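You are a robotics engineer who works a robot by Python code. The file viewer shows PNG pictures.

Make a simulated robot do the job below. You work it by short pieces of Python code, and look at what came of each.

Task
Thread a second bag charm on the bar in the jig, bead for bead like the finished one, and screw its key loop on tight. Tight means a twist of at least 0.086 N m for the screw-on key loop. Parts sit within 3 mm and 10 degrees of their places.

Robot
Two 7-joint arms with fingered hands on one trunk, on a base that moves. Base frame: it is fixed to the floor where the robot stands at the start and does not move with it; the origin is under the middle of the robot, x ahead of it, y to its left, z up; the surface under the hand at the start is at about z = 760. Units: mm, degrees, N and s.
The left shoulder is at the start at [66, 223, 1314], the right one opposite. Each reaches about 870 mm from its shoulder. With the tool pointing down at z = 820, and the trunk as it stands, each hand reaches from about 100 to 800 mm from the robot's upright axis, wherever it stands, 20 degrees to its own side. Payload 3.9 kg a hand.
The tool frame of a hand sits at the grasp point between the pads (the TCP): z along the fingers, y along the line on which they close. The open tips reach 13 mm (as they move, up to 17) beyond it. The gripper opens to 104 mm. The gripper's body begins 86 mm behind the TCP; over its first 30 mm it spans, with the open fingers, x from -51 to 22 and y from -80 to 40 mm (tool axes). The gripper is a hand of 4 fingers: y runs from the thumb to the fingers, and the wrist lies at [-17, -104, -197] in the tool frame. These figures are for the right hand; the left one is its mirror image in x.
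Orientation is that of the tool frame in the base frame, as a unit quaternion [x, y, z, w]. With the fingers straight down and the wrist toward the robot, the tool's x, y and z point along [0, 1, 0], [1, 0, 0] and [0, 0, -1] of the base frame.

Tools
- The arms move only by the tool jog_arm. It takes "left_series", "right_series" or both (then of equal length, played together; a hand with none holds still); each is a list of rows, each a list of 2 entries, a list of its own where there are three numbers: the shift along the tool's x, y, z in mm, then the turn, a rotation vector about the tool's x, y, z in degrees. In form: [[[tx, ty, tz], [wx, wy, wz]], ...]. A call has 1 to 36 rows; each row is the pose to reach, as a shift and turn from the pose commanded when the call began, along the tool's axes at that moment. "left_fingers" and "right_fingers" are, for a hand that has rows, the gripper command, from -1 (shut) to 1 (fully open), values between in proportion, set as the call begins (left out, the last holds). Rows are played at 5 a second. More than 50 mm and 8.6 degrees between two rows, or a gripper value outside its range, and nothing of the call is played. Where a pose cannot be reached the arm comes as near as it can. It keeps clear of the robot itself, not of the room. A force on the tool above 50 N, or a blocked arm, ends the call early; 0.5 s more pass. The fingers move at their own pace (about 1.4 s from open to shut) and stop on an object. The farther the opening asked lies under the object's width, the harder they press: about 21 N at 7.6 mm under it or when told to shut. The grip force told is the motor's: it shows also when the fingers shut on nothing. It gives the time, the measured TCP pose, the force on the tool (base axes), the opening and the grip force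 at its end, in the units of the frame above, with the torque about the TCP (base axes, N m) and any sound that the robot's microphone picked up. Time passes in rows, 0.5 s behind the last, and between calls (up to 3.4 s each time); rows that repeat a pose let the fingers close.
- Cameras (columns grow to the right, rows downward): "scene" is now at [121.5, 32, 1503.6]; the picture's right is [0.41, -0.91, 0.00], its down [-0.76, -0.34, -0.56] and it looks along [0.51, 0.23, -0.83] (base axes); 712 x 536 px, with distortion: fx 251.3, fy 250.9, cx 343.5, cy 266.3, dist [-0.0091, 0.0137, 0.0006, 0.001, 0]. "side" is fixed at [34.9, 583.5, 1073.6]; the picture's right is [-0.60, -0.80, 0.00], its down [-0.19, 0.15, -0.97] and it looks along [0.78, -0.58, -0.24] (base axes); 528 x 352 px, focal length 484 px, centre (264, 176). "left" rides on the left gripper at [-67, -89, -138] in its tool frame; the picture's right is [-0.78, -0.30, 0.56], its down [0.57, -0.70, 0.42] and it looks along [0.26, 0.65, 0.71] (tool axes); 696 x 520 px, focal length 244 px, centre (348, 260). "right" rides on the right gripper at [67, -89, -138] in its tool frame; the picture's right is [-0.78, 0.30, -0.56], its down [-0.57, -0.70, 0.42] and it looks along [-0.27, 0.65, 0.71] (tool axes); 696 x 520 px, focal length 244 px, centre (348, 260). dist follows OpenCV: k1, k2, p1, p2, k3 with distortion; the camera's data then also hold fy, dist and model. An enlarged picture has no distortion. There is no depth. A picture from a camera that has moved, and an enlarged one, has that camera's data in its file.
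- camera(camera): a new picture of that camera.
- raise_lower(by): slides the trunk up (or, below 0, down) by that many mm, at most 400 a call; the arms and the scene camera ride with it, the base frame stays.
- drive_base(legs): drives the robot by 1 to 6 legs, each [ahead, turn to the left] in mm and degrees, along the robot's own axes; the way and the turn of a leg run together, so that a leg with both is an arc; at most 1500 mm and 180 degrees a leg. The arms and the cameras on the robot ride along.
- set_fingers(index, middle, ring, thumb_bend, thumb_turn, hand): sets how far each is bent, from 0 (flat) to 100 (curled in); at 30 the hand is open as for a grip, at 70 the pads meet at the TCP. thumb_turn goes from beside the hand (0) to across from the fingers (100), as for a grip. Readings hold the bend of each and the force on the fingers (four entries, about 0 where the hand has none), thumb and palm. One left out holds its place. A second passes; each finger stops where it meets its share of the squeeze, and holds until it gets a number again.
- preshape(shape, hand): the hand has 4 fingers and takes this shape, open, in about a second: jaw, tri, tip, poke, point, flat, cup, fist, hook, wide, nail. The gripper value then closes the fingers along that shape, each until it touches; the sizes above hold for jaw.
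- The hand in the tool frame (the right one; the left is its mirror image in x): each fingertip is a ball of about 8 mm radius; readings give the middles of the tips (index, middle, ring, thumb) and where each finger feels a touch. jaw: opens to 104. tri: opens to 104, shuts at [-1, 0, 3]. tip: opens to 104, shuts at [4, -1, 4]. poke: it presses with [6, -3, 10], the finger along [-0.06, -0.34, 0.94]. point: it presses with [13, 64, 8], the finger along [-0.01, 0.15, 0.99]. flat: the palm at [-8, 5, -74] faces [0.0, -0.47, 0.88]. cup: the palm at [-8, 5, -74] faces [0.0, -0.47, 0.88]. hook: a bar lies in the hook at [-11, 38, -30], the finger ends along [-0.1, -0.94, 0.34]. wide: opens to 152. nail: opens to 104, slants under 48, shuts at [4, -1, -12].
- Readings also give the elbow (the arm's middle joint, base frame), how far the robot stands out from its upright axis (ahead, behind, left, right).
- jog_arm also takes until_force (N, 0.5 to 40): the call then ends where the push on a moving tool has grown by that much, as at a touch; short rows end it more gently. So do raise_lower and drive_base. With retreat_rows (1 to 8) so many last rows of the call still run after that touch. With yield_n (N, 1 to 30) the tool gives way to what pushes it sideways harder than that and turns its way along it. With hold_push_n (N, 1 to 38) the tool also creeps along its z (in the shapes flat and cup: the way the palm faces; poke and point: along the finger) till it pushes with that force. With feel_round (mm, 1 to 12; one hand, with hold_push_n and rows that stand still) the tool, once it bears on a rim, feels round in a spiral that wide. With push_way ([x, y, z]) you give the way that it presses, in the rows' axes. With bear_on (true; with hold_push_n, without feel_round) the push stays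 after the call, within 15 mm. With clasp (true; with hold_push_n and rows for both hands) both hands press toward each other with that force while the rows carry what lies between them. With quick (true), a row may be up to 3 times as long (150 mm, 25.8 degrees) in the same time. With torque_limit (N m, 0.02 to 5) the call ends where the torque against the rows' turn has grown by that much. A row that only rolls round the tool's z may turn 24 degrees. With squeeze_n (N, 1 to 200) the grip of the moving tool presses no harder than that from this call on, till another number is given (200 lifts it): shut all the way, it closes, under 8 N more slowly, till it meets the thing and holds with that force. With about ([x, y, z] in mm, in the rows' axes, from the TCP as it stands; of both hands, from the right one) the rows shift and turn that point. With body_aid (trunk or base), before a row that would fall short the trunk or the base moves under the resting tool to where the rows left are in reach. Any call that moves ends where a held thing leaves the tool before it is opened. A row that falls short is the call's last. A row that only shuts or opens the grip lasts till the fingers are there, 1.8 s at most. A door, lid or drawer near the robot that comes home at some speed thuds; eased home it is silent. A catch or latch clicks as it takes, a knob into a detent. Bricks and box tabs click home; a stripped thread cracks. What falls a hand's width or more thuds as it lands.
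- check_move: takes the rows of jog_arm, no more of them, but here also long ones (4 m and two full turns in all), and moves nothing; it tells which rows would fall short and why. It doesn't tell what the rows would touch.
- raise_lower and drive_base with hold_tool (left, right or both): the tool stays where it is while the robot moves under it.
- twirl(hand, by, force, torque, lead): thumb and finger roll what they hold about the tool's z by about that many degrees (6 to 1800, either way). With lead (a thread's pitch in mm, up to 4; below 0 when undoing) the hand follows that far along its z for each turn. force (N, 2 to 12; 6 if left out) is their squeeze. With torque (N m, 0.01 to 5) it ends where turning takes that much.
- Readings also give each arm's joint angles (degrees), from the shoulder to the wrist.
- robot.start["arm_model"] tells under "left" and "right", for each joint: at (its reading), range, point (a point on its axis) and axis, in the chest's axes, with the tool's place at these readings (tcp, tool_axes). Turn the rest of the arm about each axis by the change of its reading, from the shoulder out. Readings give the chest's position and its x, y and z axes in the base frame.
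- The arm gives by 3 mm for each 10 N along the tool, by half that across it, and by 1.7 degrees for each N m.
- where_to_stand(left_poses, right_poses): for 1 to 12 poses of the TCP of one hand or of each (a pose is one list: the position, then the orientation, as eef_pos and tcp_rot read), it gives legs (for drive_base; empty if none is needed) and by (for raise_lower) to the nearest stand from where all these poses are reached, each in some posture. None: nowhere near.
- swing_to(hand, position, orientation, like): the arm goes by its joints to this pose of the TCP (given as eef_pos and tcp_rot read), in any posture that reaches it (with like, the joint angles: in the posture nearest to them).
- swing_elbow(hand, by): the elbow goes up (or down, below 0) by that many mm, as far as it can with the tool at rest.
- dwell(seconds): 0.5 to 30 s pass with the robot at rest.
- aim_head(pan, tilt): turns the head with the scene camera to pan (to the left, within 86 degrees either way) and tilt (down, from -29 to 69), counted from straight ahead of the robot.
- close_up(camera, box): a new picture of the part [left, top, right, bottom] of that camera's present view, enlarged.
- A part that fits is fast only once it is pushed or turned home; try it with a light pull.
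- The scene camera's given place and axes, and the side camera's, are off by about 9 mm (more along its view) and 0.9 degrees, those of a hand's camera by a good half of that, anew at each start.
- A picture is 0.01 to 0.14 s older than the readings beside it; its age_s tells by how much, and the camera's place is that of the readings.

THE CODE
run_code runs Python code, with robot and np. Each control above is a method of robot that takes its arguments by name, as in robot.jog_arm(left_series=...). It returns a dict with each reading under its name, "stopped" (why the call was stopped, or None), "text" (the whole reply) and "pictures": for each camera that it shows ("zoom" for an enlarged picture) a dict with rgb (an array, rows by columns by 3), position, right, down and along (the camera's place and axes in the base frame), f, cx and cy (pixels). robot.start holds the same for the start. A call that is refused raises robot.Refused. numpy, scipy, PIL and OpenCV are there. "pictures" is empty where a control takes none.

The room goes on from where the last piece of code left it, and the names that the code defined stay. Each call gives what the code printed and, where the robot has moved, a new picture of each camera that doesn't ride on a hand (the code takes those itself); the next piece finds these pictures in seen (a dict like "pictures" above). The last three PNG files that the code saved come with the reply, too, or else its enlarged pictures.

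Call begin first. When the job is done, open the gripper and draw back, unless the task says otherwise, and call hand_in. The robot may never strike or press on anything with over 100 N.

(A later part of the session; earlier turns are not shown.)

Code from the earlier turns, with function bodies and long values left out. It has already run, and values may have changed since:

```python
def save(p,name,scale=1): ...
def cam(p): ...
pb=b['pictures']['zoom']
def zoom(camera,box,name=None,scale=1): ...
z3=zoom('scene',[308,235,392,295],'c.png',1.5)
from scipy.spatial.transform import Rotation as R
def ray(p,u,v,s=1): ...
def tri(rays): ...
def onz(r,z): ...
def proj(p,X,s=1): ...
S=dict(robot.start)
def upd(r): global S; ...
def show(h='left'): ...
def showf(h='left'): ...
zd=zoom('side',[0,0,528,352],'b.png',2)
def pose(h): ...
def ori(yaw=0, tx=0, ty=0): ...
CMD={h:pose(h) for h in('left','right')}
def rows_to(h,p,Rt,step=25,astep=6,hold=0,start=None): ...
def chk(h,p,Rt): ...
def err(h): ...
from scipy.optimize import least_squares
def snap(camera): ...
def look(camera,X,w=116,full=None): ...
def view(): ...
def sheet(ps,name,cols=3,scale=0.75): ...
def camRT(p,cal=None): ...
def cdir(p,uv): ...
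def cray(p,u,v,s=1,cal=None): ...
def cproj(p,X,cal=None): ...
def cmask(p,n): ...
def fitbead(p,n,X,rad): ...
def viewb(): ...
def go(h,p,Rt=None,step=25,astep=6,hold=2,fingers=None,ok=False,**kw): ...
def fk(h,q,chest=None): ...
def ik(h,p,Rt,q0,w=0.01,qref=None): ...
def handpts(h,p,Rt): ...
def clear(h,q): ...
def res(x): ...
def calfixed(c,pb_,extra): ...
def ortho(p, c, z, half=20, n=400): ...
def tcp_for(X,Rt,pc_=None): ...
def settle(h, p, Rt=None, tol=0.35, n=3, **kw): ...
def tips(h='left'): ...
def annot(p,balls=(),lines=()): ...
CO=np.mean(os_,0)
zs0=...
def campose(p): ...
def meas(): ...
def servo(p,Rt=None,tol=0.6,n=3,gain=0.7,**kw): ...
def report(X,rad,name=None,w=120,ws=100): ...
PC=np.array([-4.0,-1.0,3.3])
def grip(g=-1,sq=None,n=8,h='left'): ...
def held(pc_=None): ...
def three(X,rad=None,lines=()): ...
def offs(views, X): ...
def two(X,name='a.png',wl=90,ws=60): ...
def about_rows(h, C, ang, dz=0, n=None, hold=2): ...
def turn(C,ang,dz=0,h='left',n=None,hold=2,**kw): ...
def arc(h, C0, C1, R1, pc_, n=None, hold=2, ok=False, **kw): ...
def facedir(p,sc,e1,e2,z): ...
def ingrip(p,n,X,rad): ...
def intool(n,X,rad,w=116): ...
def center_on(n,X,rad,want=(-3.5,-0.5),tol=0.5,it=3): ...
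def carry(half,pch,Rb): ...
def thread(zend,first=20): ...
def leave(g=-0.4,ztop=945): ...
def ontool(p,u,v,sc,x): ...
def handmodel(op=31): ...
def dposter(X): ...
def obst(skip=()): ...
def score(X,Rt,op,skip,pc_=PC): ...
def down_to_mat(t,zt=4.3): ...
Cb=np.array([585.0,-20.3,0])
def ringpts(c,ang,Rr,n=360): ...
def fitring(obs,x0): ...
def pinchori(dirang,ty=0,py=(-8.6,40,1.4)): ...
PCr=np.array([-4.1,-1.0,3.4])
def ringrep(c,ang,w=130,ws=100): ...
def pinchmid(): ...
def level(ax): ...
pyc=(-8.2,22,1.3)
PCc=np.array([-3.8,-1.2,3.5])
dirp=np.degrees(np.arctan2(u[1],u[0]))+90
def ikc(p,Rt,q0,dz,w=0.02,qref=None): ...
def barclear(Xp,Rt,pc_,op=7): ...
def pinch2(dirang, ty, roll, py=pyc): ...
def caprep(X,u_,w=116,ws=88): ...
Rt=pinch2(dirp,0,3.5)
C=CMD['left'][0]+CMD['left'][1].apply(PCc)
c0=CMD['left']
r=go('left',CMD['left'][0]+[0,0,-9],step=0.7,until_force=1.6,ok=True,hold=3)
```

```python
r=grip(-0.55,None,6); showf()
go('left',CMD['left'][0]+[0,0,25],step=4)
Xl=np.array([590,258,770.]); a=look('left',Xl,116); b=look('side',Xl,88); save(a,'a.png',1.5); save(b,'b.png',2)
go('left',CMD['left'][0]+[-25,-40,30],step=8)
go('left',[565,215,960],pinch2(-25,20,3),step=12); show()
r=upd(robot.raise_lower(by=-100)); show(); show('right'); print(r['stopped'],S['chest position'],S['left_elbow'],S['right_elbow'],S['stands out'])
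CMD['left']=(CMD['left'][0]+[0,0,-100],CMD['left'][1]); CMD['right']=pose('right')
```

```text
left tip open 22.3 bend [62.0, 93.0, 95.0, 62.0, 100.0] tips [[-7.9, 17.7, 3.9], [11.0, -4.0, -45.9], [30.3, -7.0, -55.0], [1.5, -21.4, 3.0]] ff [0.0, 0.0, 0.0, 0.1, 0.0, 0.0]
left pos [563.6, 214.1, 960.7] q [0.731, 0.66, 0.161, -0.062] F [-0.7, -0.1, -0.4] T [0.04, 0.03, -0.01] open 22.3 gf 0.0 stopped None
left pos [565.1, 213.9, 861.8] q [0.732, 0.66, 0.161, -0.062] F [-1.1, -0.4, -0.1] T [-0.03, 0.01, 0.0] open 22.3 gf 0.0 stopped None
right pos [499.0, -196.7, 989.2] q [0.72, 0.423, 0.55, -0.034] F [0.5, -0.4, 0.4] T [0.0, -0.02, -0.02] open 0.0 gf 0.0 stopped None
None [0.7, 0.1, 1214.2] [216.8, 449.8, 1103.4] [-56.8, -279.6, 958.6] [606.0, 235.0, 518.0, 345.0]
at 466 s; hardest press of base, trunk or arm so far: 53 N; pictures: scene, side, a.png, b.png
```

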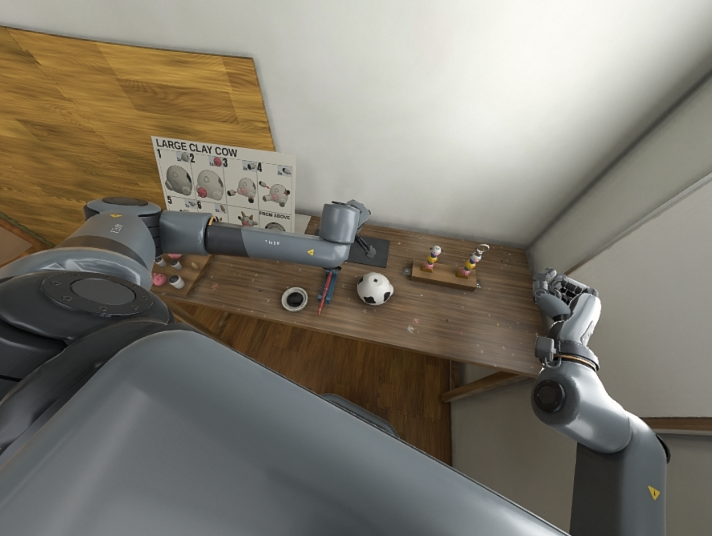

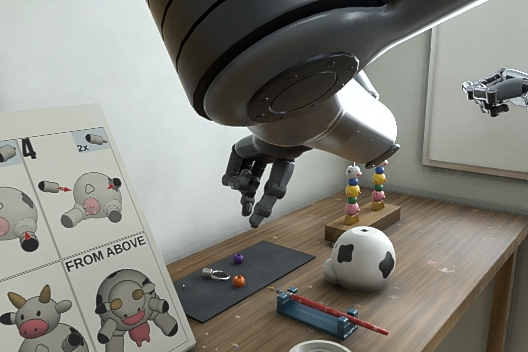

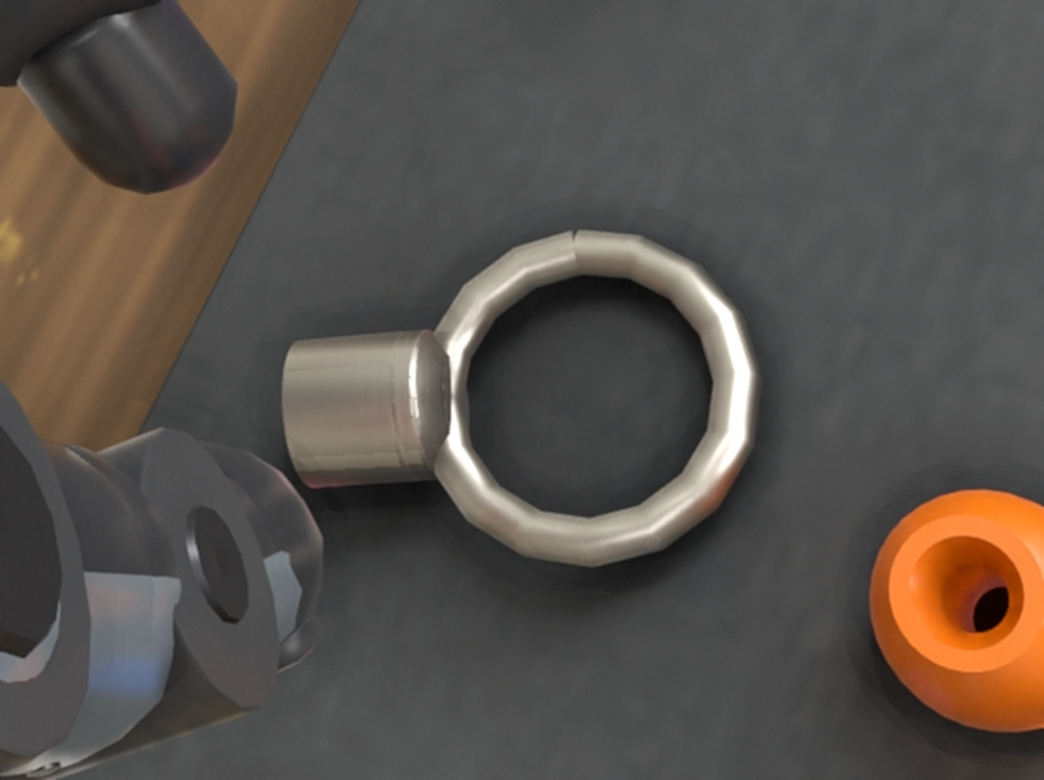

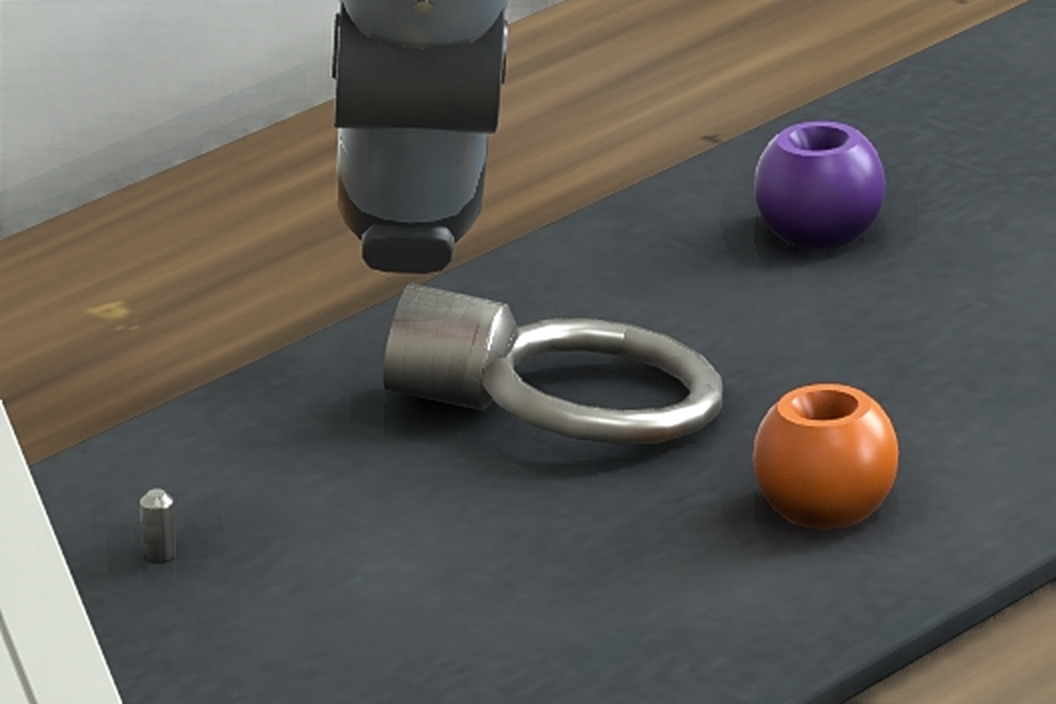

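```python
def circ(c,rv,Rr=13.1,n=720):
    t=np.linspace(0,2*np.pi,n)[:,None]; M=R.from_euler('ZYX',rv,degrees=True).as_matrix(); return np.array(c)+Rr*(M[:,0]*np.cos(t)+M[:,1]*np.sin(t))
def curve_res(p,pts3,pts,sc):
    uv=(cproj(p,pts3)+.5)*sc-.5; A=uv[:-1];D=uv[1:]-A; out=[]
    for q in np.array(pts,float):
        t=np.clip(((q-A)*D).sum(1)/((D*D).sum(1)+1e-12),0,1); dd=A+D*t[:,None]-q; k=np.linalg.norm(dd,axis=1).argmin(); out.append((D[k,0]*dd[k,1]-D[k,1]*dd[k,0])/(np.linalg.norm(D[k])+1e-9))
    return out
Xb,e=tri([cray(a,302,414,1.5),cray(b,398,336,2)]); Xr,e2=tri([cray(a,596,396,1.5),cray(b,606,381,2)]); u=Xr-Xb; print(Xb,e,Xr,e2,np.linalg.norm(u),np.degrees(np.arctan2(u[1],u[0])),np.degrees(np.arcsin(u[2]/np.linalg.norm(u))))
A1=onz(cray(a,302,414,1.5),773.8); A2=onz(cray(a,596,396,1.5),769.4); az=np.degrees(np.arctan2(*(A2-A1)[[1,0]])); print(A1,A2,az,np.linalg.norm(A2-A1))
f=lambda x:np.r_[curve_res(a,circ(x[:3],[az,x[3],x[4]]),[(575,252),(690,290),(737,390),(700,485),(590,540),(490,505),(455,400),(490,300)],1.5),curve_res(b,circ(x[:3],[az,x[3],x[4]]),[(620,342),(690,366),(708,395),(660,425),(580,420),(510,385),(540,337)],2)]
s_=least_squares(f,np.r_[Xr,10,0]); print(s_.x,s_.fun.round(1))
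LU=R.from_euler('ZYX',[az,10,0],degrees=True).apply([1,0,0]); LX=np.r_[(Xb[:2]+A1[:2])/2,773.8]; dirp=az+90; Xp=LX+LU*6; print(Xp,dirp)
Rt=pinch2(dirp,47,5); print({k:round(float(v)) for k,v in score(Xp+[0,0,2],Rt,22,('loop','chick','blue','cow'),PCc).items()},(tcp_for(Xp+[0,0,2],Rt,PCc)+Rt.apply(CO)))
go('left',tcp_for(Xp+[-10,-10,70],Rt,PCc),Rt,step=10,astep=4); go('left',tcp_for(Xp+[0,0,27],Rt,PCc),Rt,step=4,until_force=2.5); show(); print(S['left_joint angles'],S['left_elbow'])
a,b=caprep(Xp,LU,140,130)
```

```text
[603.   271.92 774.42] [0.47, 0.47] [584.2  253.96 770.  ] [0.01, 0.01] 26.37552131219972 -136.31465030436934 -9.647757433827387
[603.83 272.37 773.8 ] [584.51 254.02 769.4 ] -136.46674667357243 27.003949086324127
[585.14 254.03 769.83   8.03  -6.5 ] [-1.   7.5  5.5  4.1  0.6  0.9 11.4  2.6 -0.5 -0.5  1.3 -4.2 -2.1  6.3 -3.3]
[599.13 268.08 772.76] -46.46674667357243
{'poster': 94, 'wall': 65, 'orange': 13, 'purple': 15} [433.84 203.03 810.43]
left pos [599.6, 266.3, 805.4] q [0.794, 0.46, 0.386, -0.092] F [0.7, -0.8, -0.1] T [0.03, 0.01, -0.02] open 22.3 gf 0.1 stopped None
[30.5, 62.4, -74.7, 98.1, -30.9, -47.7, 65.7] [199.5, 453.6, 1089.9]
cap in tool [-23.73  -7.09  22.57] pinch mid - cap [ 0.03  0.29 27.85] dir -42.161271539293544
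at 471 s; hardest press of base, trunk or arm so far: 53 N; pictures: scene, side, a.png, b.png
```

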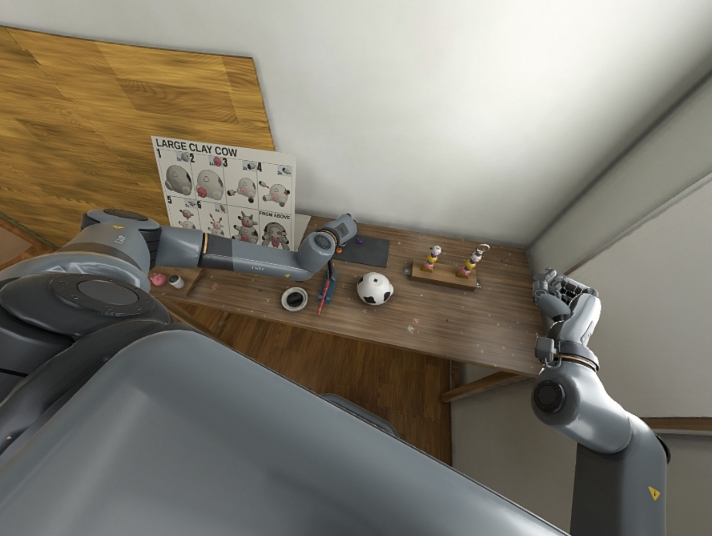

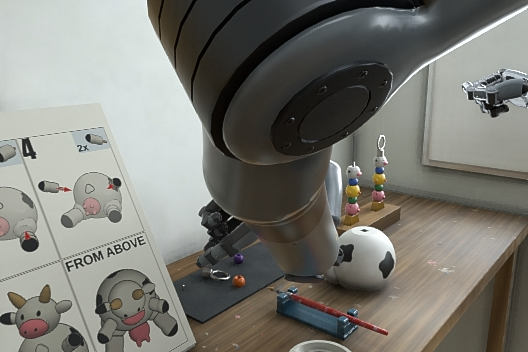

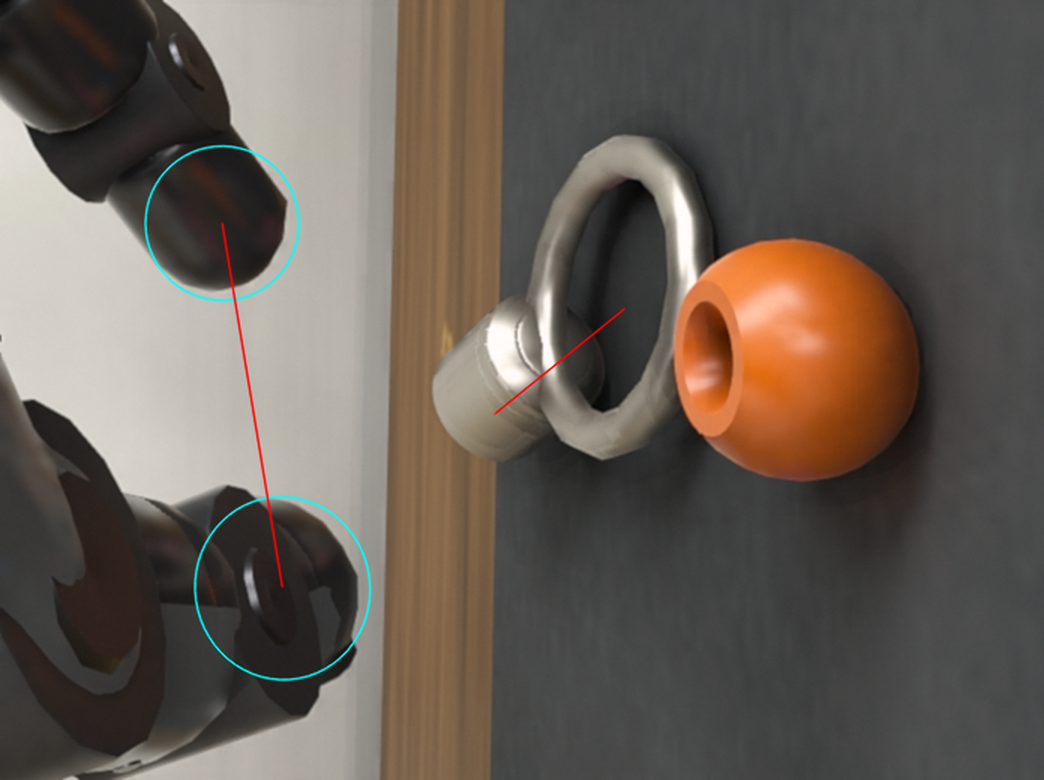

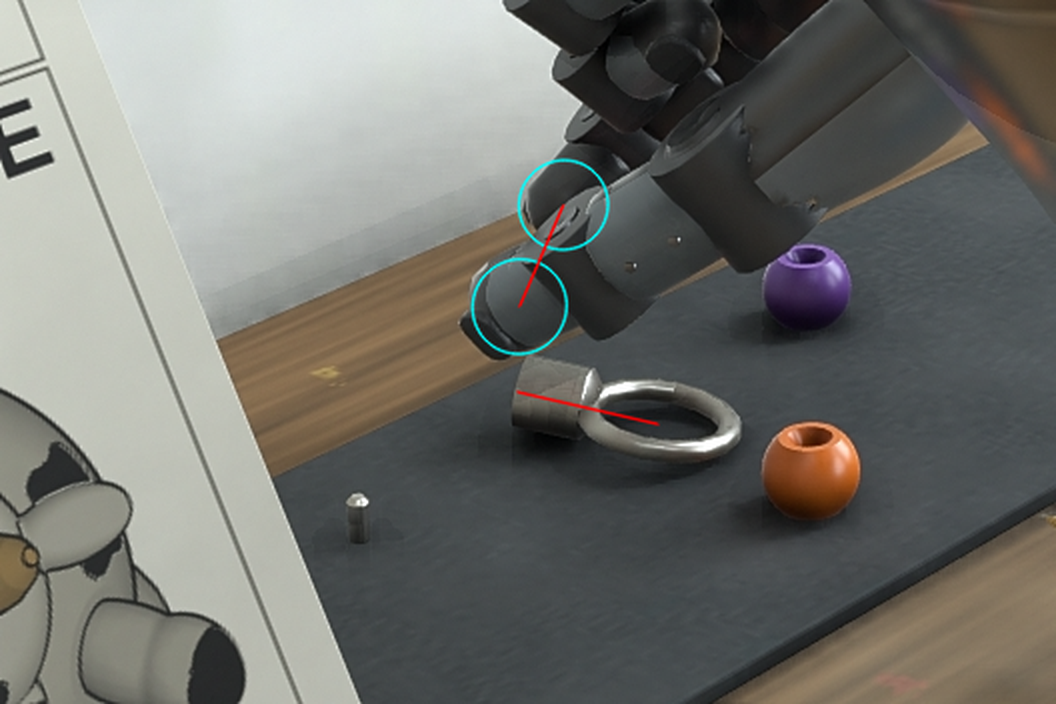

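```python
print(PC,PCc,PCr,pyc,Cb)
a,b=caprep(LX,LU)
show(); showf()
```

```text
[-4.  -1.   3.3] [-3.8 -1.2  3.5] [-4.1 -1.   3.4] (-8.2, 22, 1.3) [585.  -20.3   0. ]
cap in tool [-19.12  -5.71  26.16] pinch mid - cap [-4.25 -3.78 26.81] dir -42.161271539293544
left pos [599.6, 266.3, 805.4] q [0.794, 0.46, 0.386, -0.092] F [0.7, -0.8, -0.1] T [0.03, 0.01, -0.02] open 22.3 gf 0.1 stopped None
left tip open 22.3 bend [62.0, 93.0, 95.0, 62.0, 100.0] tips [[-7.9, 17.7, 3.9], [11.0, -4.0, -45.9], [30.3, -7.0, -55.0], [-0.3, -20.5, 3.4]] ff [0.1, 0.1, 0.1, 0.1, 0.0, 0.0]
at 471 s; hardest press of base, trunk or arm so far: 53 N; pictures: a.png, b.png
```

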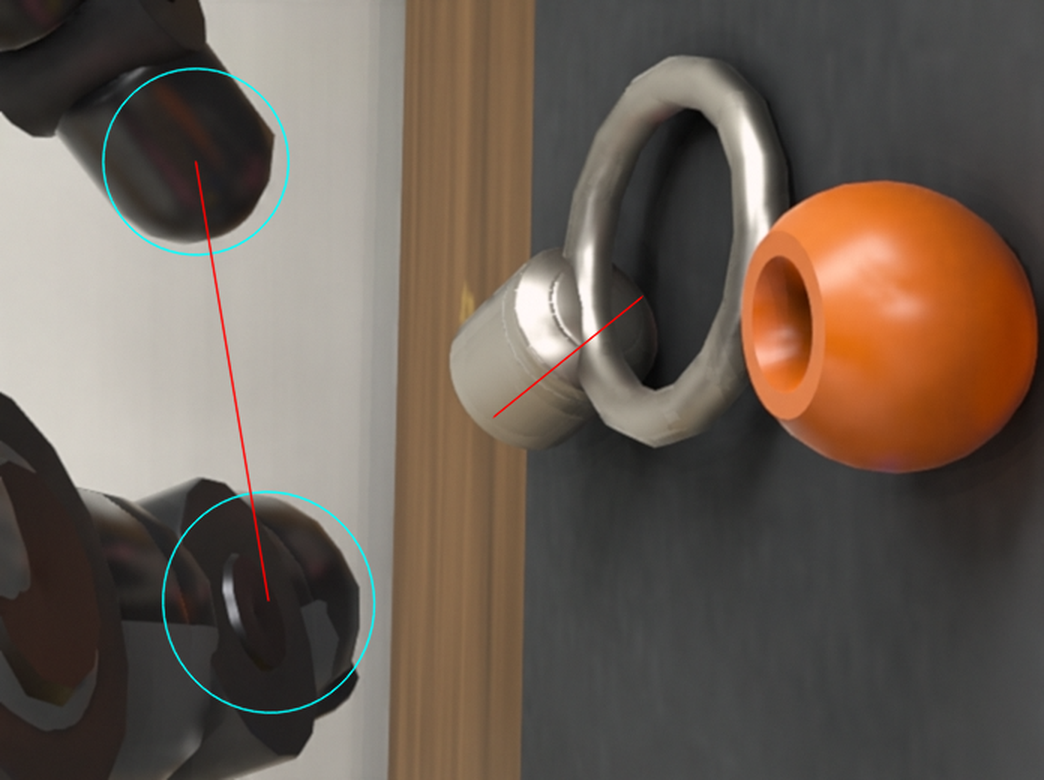

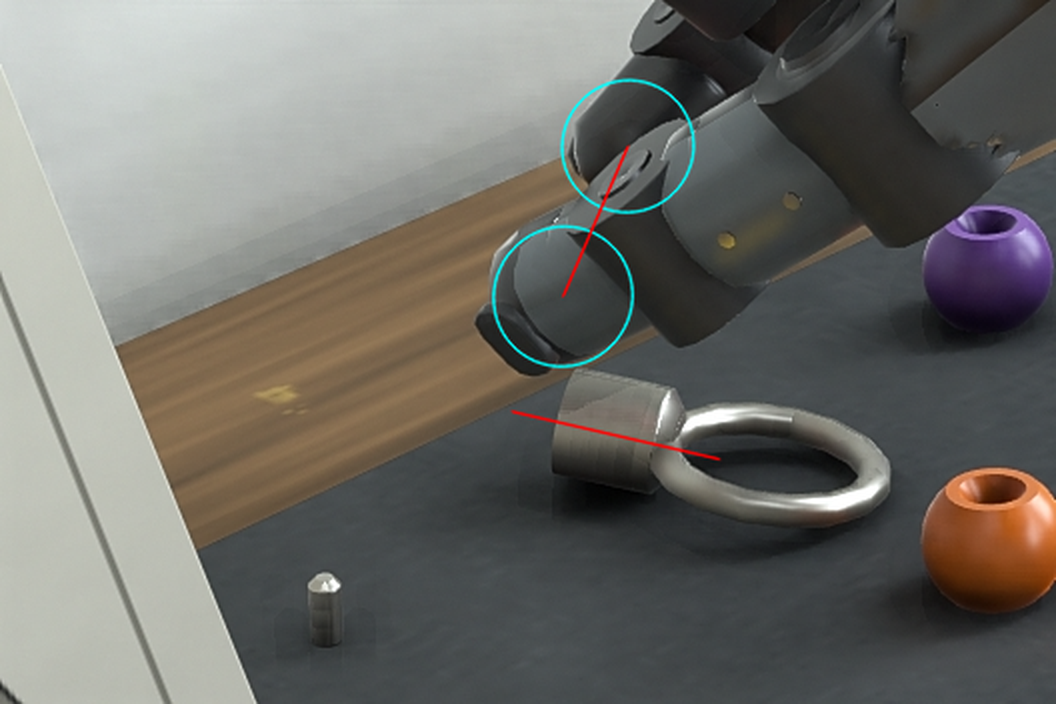

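```python
r=go('left',CMD['left'][0]+[0,0,-17],step=3,until_force=2.0,ok=True,hold=3); show(); showf()
a,b=caprep(Xp,LU)
```

```text
left pos [600.1, 266.6, 788.7] q [0.794, 0.46, 0.386, -0.092] F [-0.7, 0.9, 0.4] T [-0.02, -0.01, 0.0] open 22.3 gf 0.1 stopped None
left tip open 22.3 bend [62.0, 93.0, 95.0, 62.0, 100.0] tips [[-7.9, 17.7, 3.9], [11.0, -4.0, -45.9], [30.3, -7.0, -55.0], [-0.3, -20.5, 3.4]] ff [0.0, 0.0, 0.1, 0.0, 0.0, 0.0]
cap in tool [-13.2   -3.38  10.76] pinch mid - cap [ 0.37  1.34 11.63] dir -42.20243583549726
at 473 s; hardest press of base, trunk or arm so far: 53 N; pictures: scene, side, a.png, b.png
```

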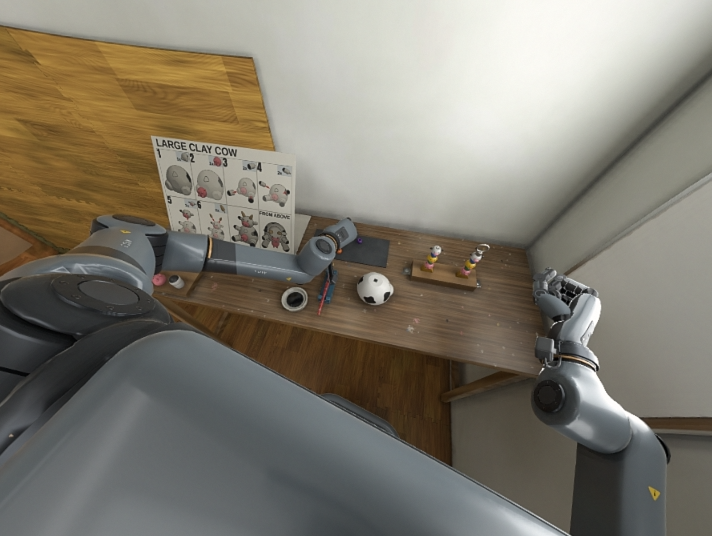

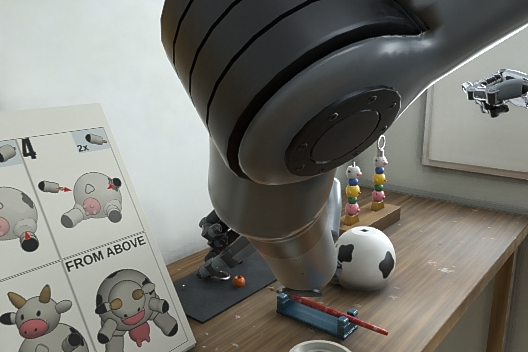

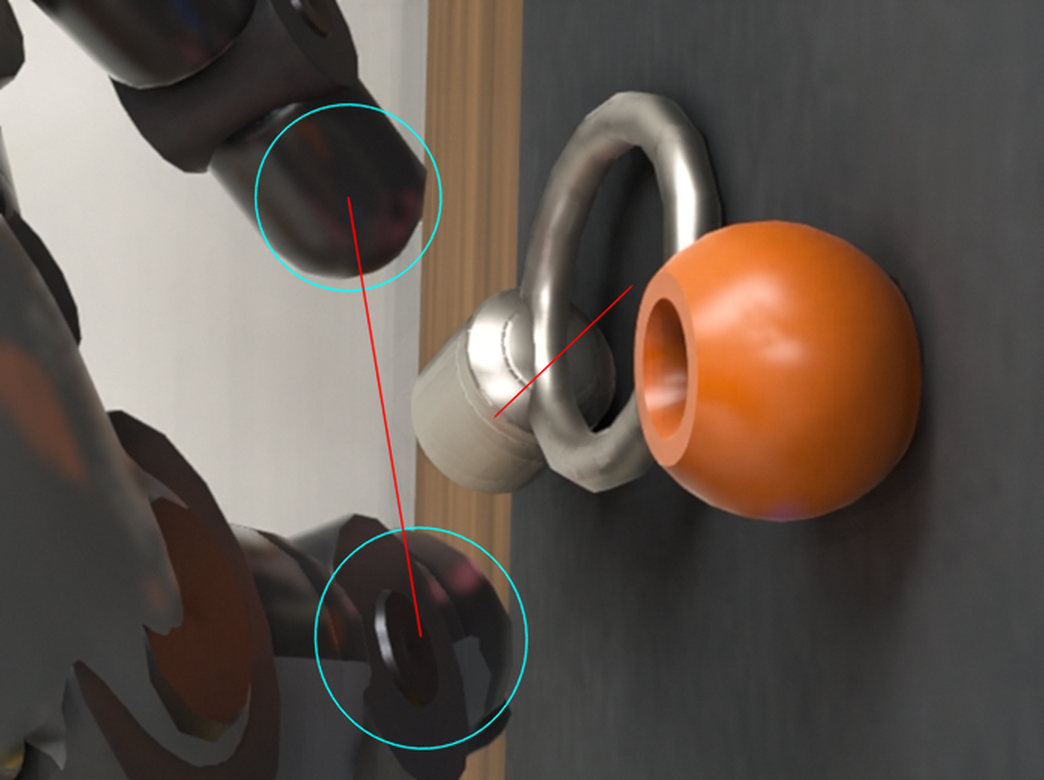

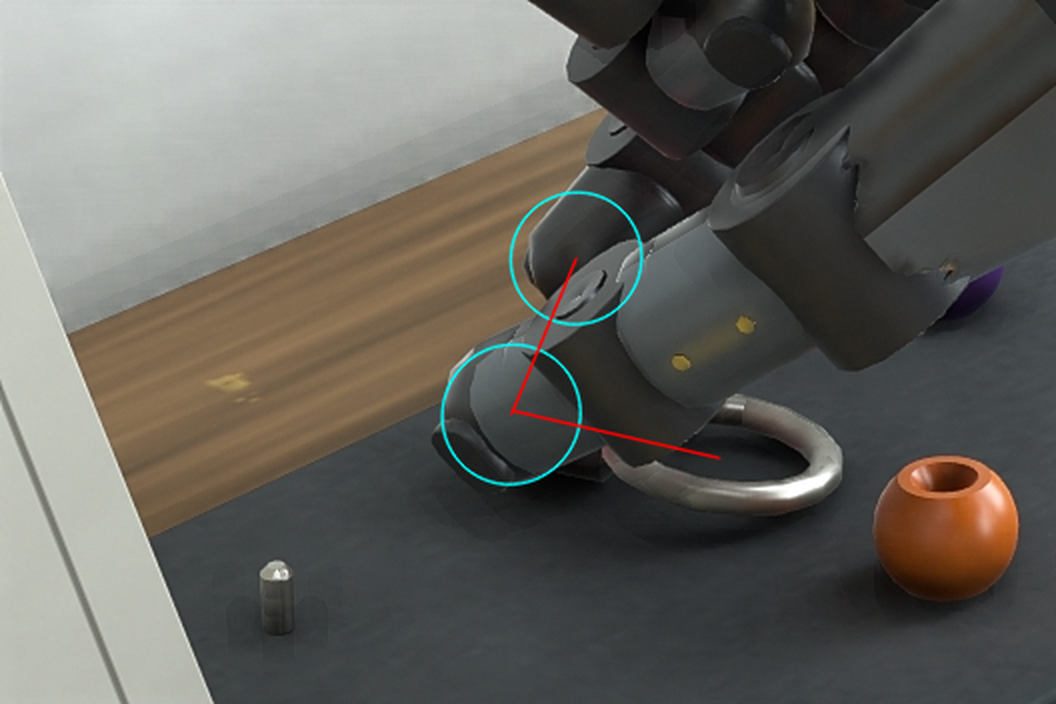

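```python
r=go('left',CMD['left'][0]+[-0.3,-0.6,-12],step=1.0,until_force=1.8,ok=True,hold=3); show(); showf(); print(r['text'][:1500])
a,b=caprep(Xp,LU)
```

```text
!! stopped/short: stopped in row 12 (left hand): the force on the tool changed by as much as was asked; the commanded pose now lies on the row's line, as far along as the tool got [597.9 267.1 779.5] [599.   267.54 776.06]
left pos [597.9, 267.1, 779.5] q [0.794, 0.461, 0.386, -0.092] F [-0.4, 1.1, 1.5] T [0.07, 0.02, 0.02] open 22.2 gf 0.1 stopped stopped in row 12 (left hand): the force on the tool changed by as much as was asked; the commanded pose now lies on the row's line, as far along as the tool got
left tip open 22.2 bend [62.0, 93.0, 95.0, 61.0, 100.0] tips [[-7.9, 17.7, 3.9], [11.0, -4.0, -45.9], [30.3, -7.0, -55.0], [0.5, -20.4, 2.7]] ff [0.0, 0.0, 0.0, 0.0, 1.7, 0.1]
clock: 475.7
left_eef_pos: [597.9, 267.1, 779.5]
left_tcp_rot: [0.794, 0.461, 0.386, -0.092]
left_force: [-0.4, 1.1, 1.5]
left_wrist_torque: [0.07, 0.02, 0.02]
left_opening: 22.2
left_gripper_force: 0.1
left_shape: tip
left_bend: [62.0, 93.0, 95.0, 61.0, 100.0]
left_finger forces: [0.0, 0.0, 0.0, 0.0, 1.7, 0.1]
left_fingertips: [[-7.9, 17.7, 3.9], [11.0, -4.0, -45.9], [30.3, -7.0, -55.0], [0.5, -20.4, 2.7]]
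left_touch: [-, -, -, [-2.6, -24.3, 13.3]]
left_joint angles: [30.0, 59.4, -75.9, 93.1, -34.4, -46.6, 68.9]
left_elbow: [201.8, 441.6, 1079.1]
right_eef_pos: [498.3, -195.6, 988.4]
right_tcp_rot: [0.72, 0.423, 0.55, -0.034]
right_force: [0.3, -0.3, 0.1]
right_wrist_torque: [-0.01, -0.03, -0.02]
right_opening: 0.0
right_gripper_force: 0.0
right_shape: fist
right_bend: [100.0, 100.0, 100.0, 85.0, 84.0]
right_finger forces: [0.0, 0.1, 0.1, 0.1, 0.1, 0.1]
right_fingertips: [[8.6, -5.6, -55.9], [-11.3, -6.4, -56.8], [-30.3, -10.3, -61.2], [20.0, 15.6, -18.3]]
right_joint angles: [-30.0, 12.8, 3.2, 130.4, -151.8, 15.4, -137.6]
right_elbow: [-56.8, -281.9, 955.0]
left joints allow a turn about the tool's z of: [260.0, -150.0]
trunk travel left (down, up): [-667.0, 273.0]
robot x, y, heading: [0.6, 1.0, 0.0]
stands out: [628.0, 235.0, 513.0, 345.0]
chest position: [0.4, -0.2, 1215.0]
chest axes: [[1.0, 0.0024, 0.0001], [-0.0024, 1.0, 0.0], [-0.0001, 0.0, 1.0]]
head pan, tilt: [24.1, 56.2]
hardest press of base, trunk or arm so far: 53 N
stops so far: 1
stopped in row 12 (left hand
cap in tool [-5.48 -0.1   6.87] pinch mid - cap [-2.4   0.08  3.42] dir -42.27911232321282
at 476 s; hardest press of base, trunk or arm so far: 53 N; pictures: scene, side, a.png, b.png
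```

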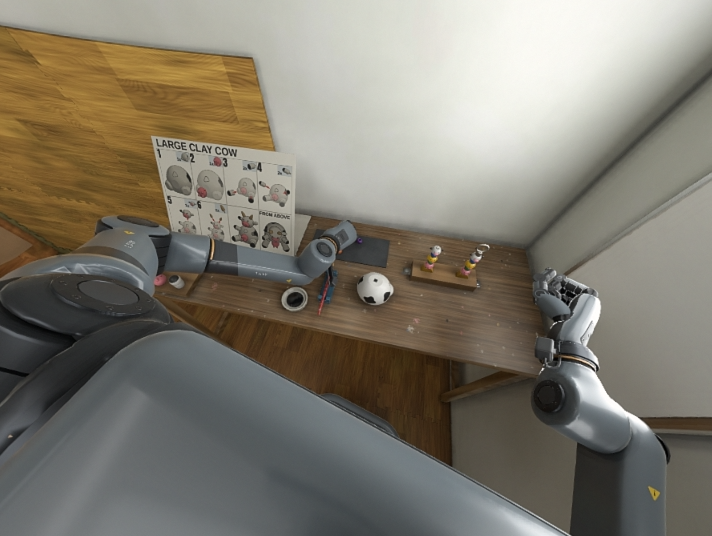

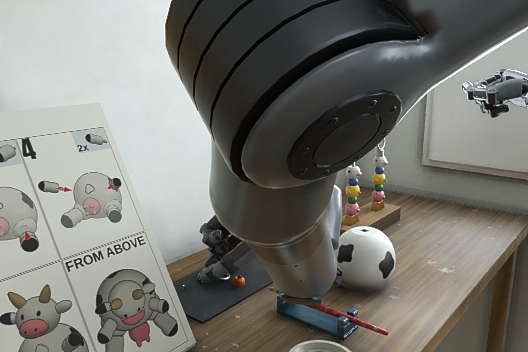

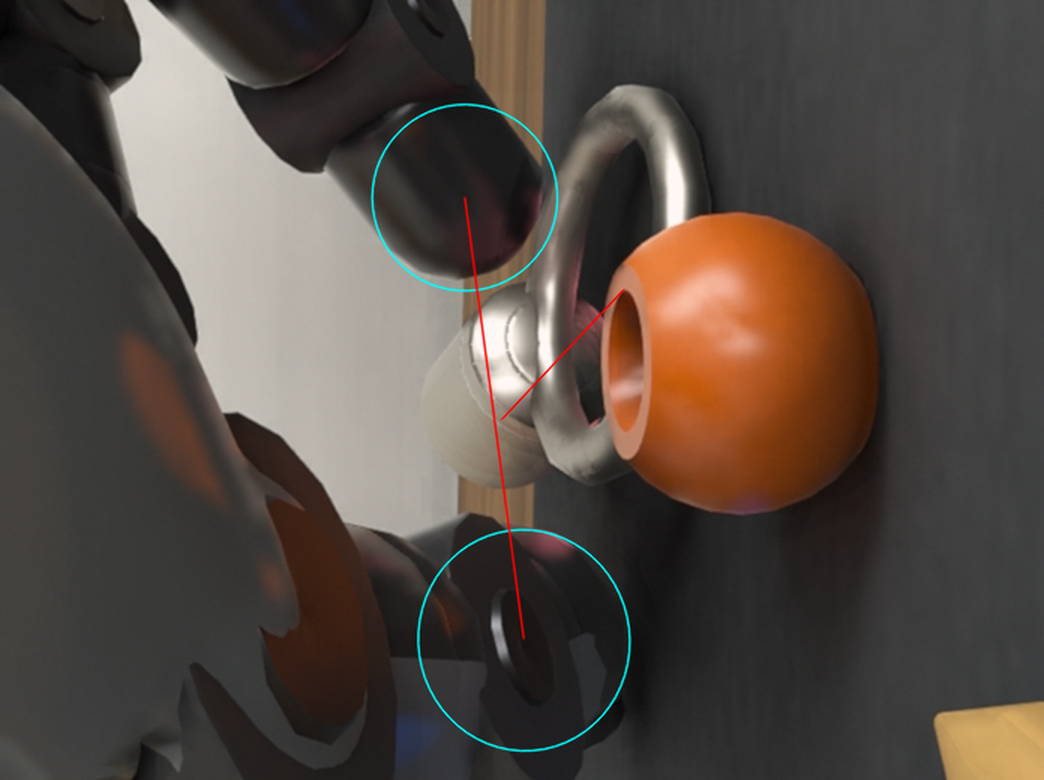

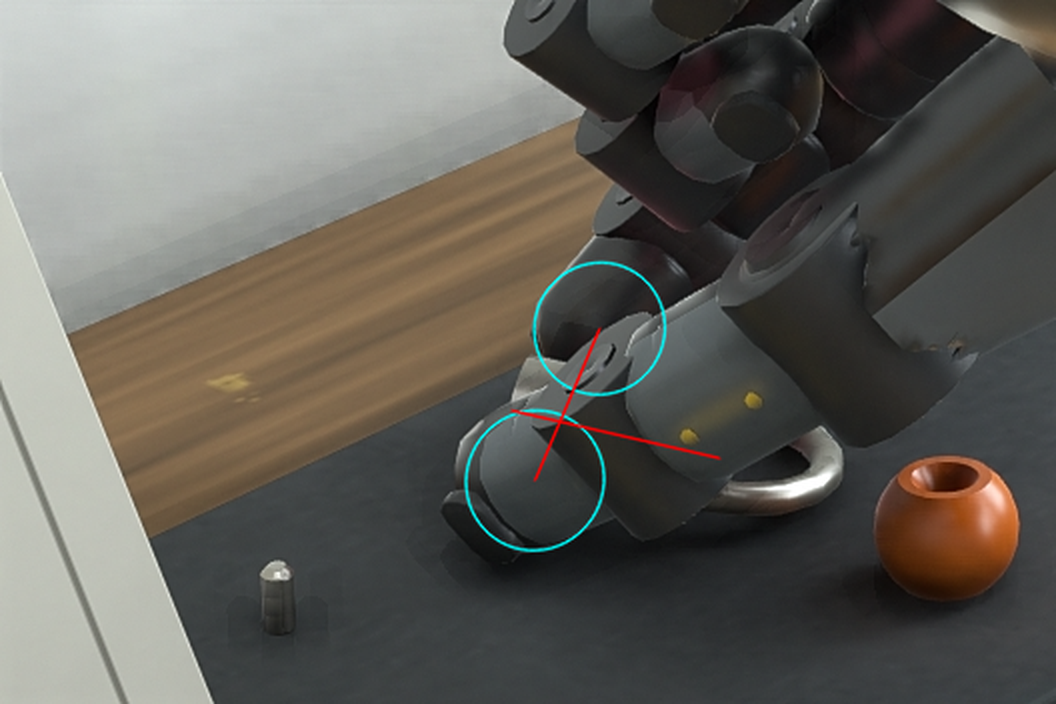

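```python
d=CMD['left'][1].inv().apply([0.5,0.3,-1.0])
rows=[[(d*min(1,(i+1)/4)).tolist(),[0,0,0]] for i in range(11)]
r=upd(robot.jog_arm(left_series=rows,left_fingers=-1,squeeze_n=5))
CMD['left']=(CMD['left'][0]+[0.5,0.3,-1.0],CMD['left'][1])
show(); showf(); print(S['left_touch'], r.get('sound'))
a,b=caprep(Xp,LU)
```

```text
left pos [599.9, 267.4, 778.6] q [0.793, 0.461, 0.387, -0.092] F [1.1, -0.4, 1.9] T [0.0, -0.03, -0.01] open 6.0 gf 5.1 stopped None
left tip open 6.0 bend [69.0, 100.0, 100.0, 67.0, 100.0] tips [[-7.5, 9.0, 3.5], [10.5, -4.0, -54.9], [30.5, -5.9, -62.8], [1.5, -12.3, 2.9]] ff [6.8, 0.0, 0.0, 0.0, 4.5, 0.1]
[[-7.6, 6.0, 8.1], None, None, [-3.2, -6.3, 4.7]] None
cap in tool [-5.51 -1.01  4.93] pinch mid - cap [-0.74  1.14  2.8 ] dir -49.662294191787815
at 479 s; hardest press of base, trunk or arm so far: 53 N; pictures: scene, side, a.png, b.png
```

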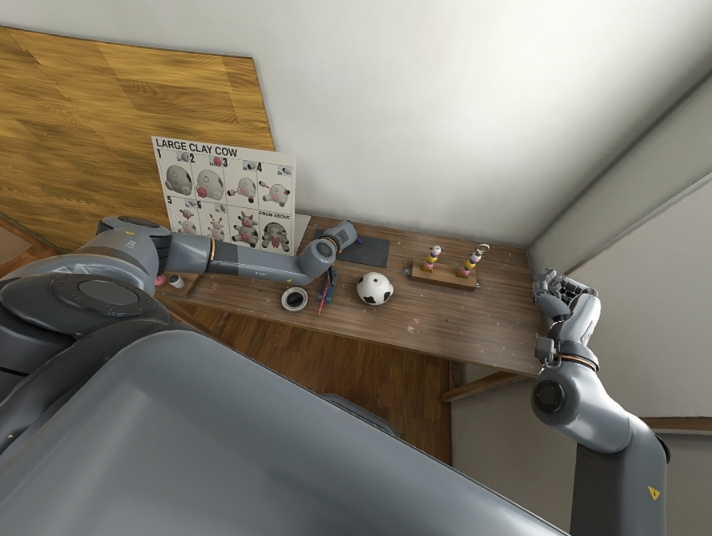

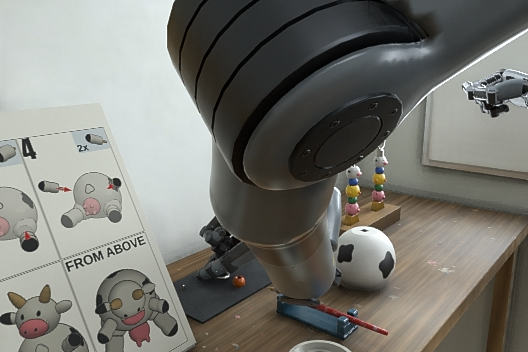

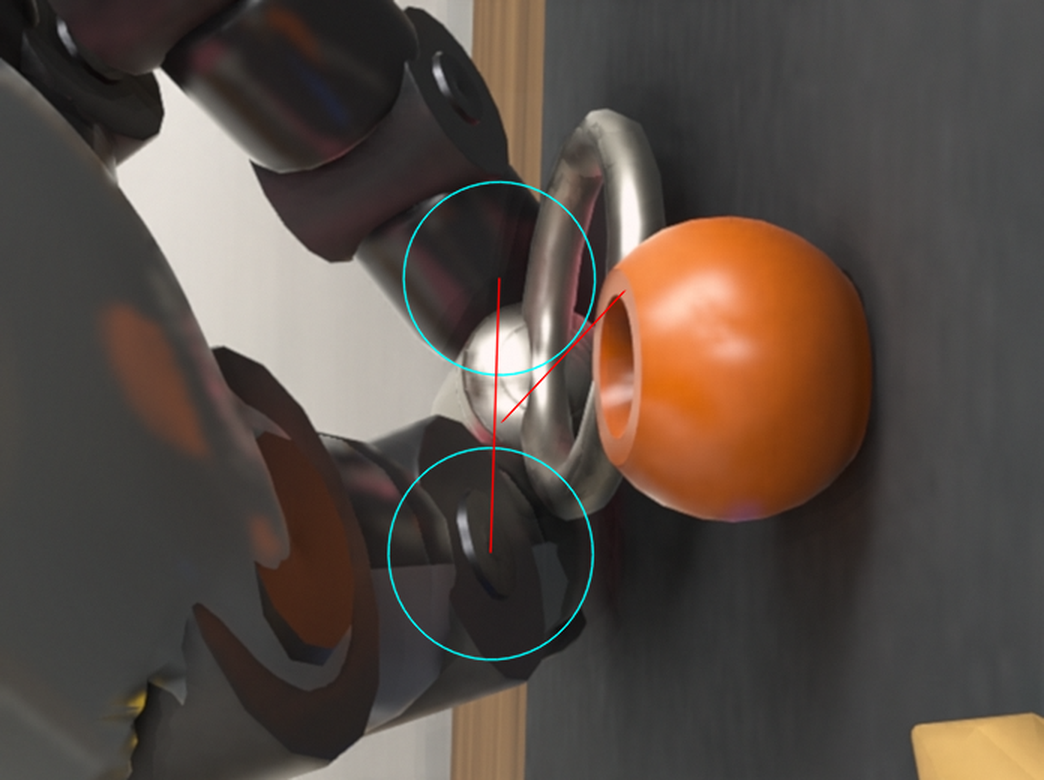

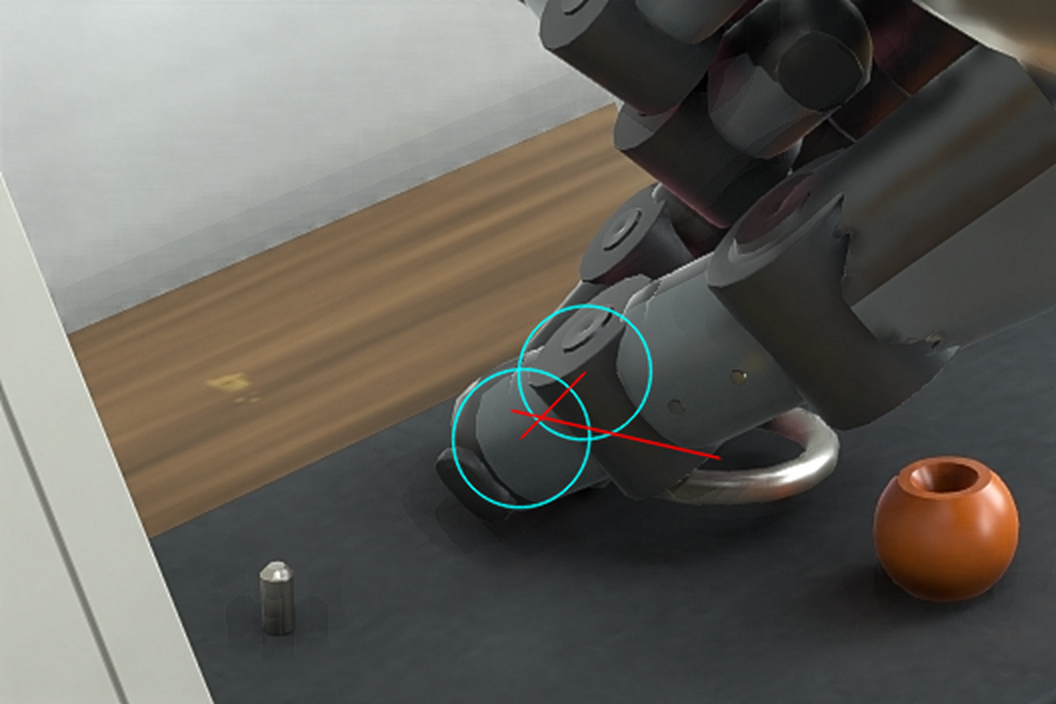

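```python
r=go('left',CMD['left'][0]+[0,0,7],step=1.5,hold=3); show(); showf(); print(S['left_touch'])
a,b=two(held(PCc)+[-5,-5,0])
```

```text
left pos [599.7, 268.2, 786.2] q [0.794, 0.461, 0.386, -0.092] F [-0.7, 0.5, -0.8] T [-0.01, 0.02, 0.0] open 6.1 gf 5.0 stopped None
left tip open 6.1 bend [69.0, 100.0, 100.0, 67.0, 100.0] tips [[-7.5, 9.0, 3.5], [11.8, -2.6, -56.0], [30.2, -4.6, -62.8], [1.5, -12.3, 2.9]] ff [4.8, 0.0, 0.1, 0.0, 4.8, 0.1]
[[-6.5, 3.5, 5.6], None, None, [-3.2, -6.8, 5.4]]
at 480 s; hardest press of base, trunk or arm so far: 53 N; pictures: scene, side, a.png, b.png
```

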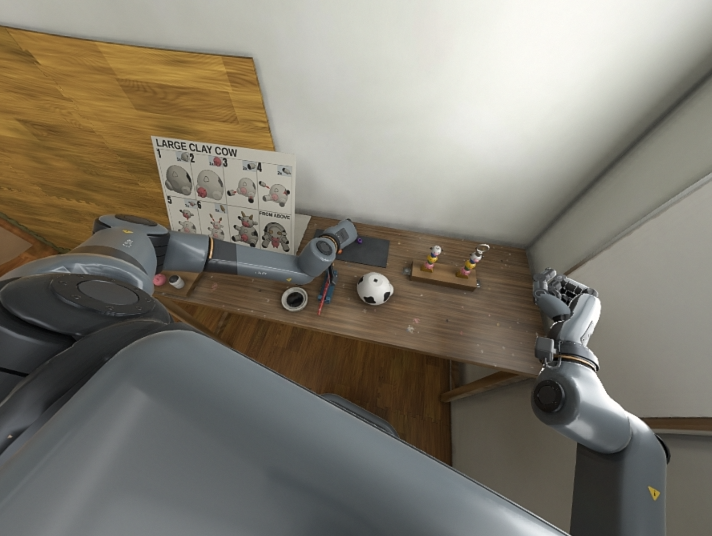

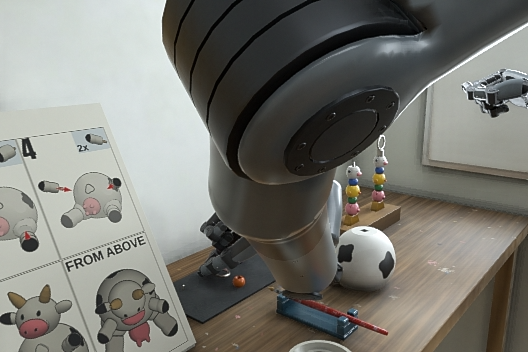

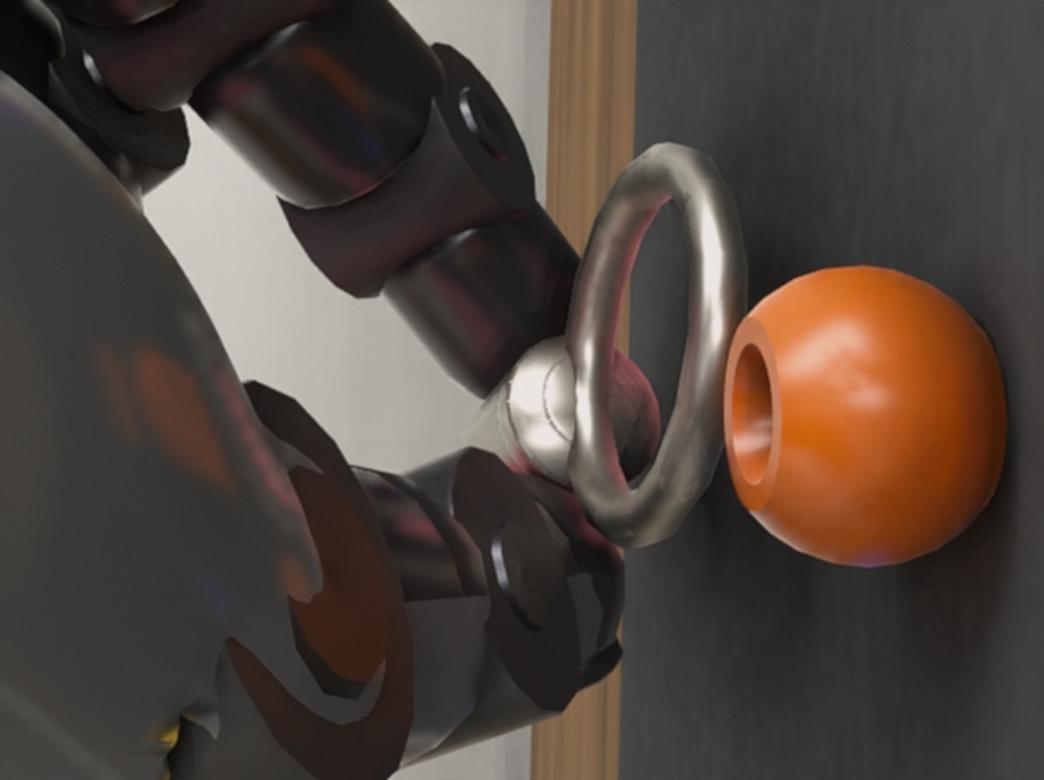

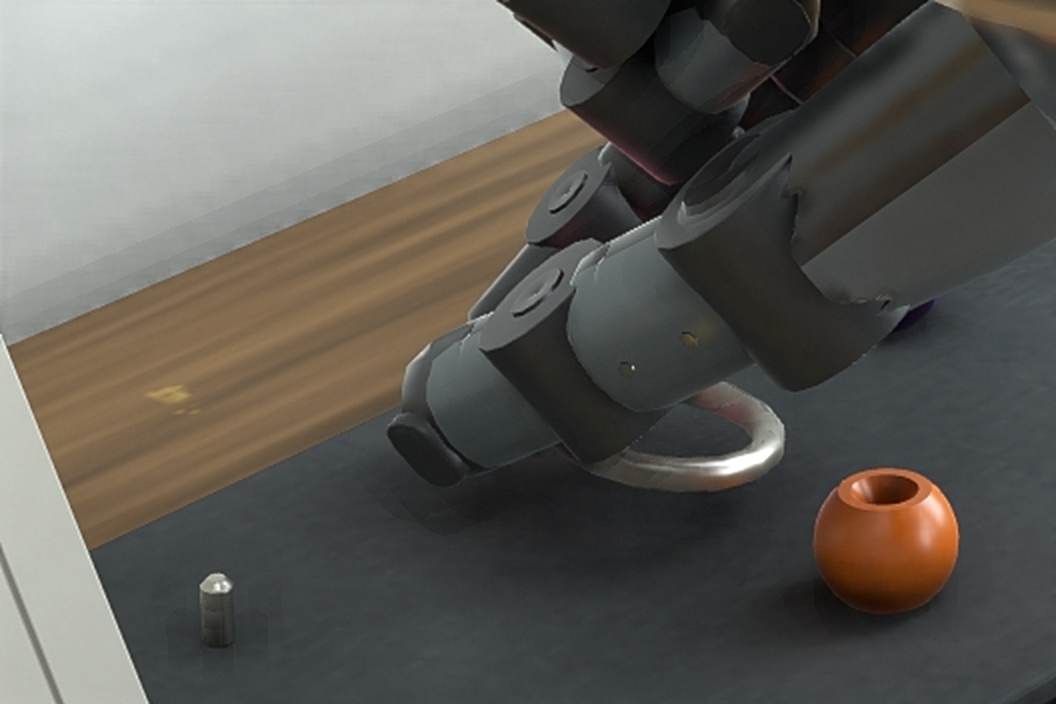

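```python
r=go('left',CMD['left'][0]+[0,0,25],step=2.5,hold=3); show(); showf(); print(S['left_touch'])
a,b=two(held(PCc)+[-5,-5,-3])
```

```text
left pos [598.3, 267.0, 809.7] q [0.794, 0.461, 0.386, -0.092] F [0.9, -0.3, 0.1] T [-0.01, -0.01, 0.01] open 6.1 gf 4.9 stopped None
left tip open 6.1 bend [69.0, 100.0, 100.0, 67.0, 100.0] tips [[-7.5, 9.0, 3.5], [11.8, -2.6, -56.0], [30.2, -4.6, -62.8], [1.5, -12.3, 2.9]] ff [4.8, 0.1, 0.0, 0.1, 4.8, 0.0]
[[-6.5, 3.7, 5.4], None, None, [-2.6, -6.5, 4.3]]
at 483 s; hardest press of base, trunk or arm so far: 53 N; pictures: scene, side, a.png, b.png
```

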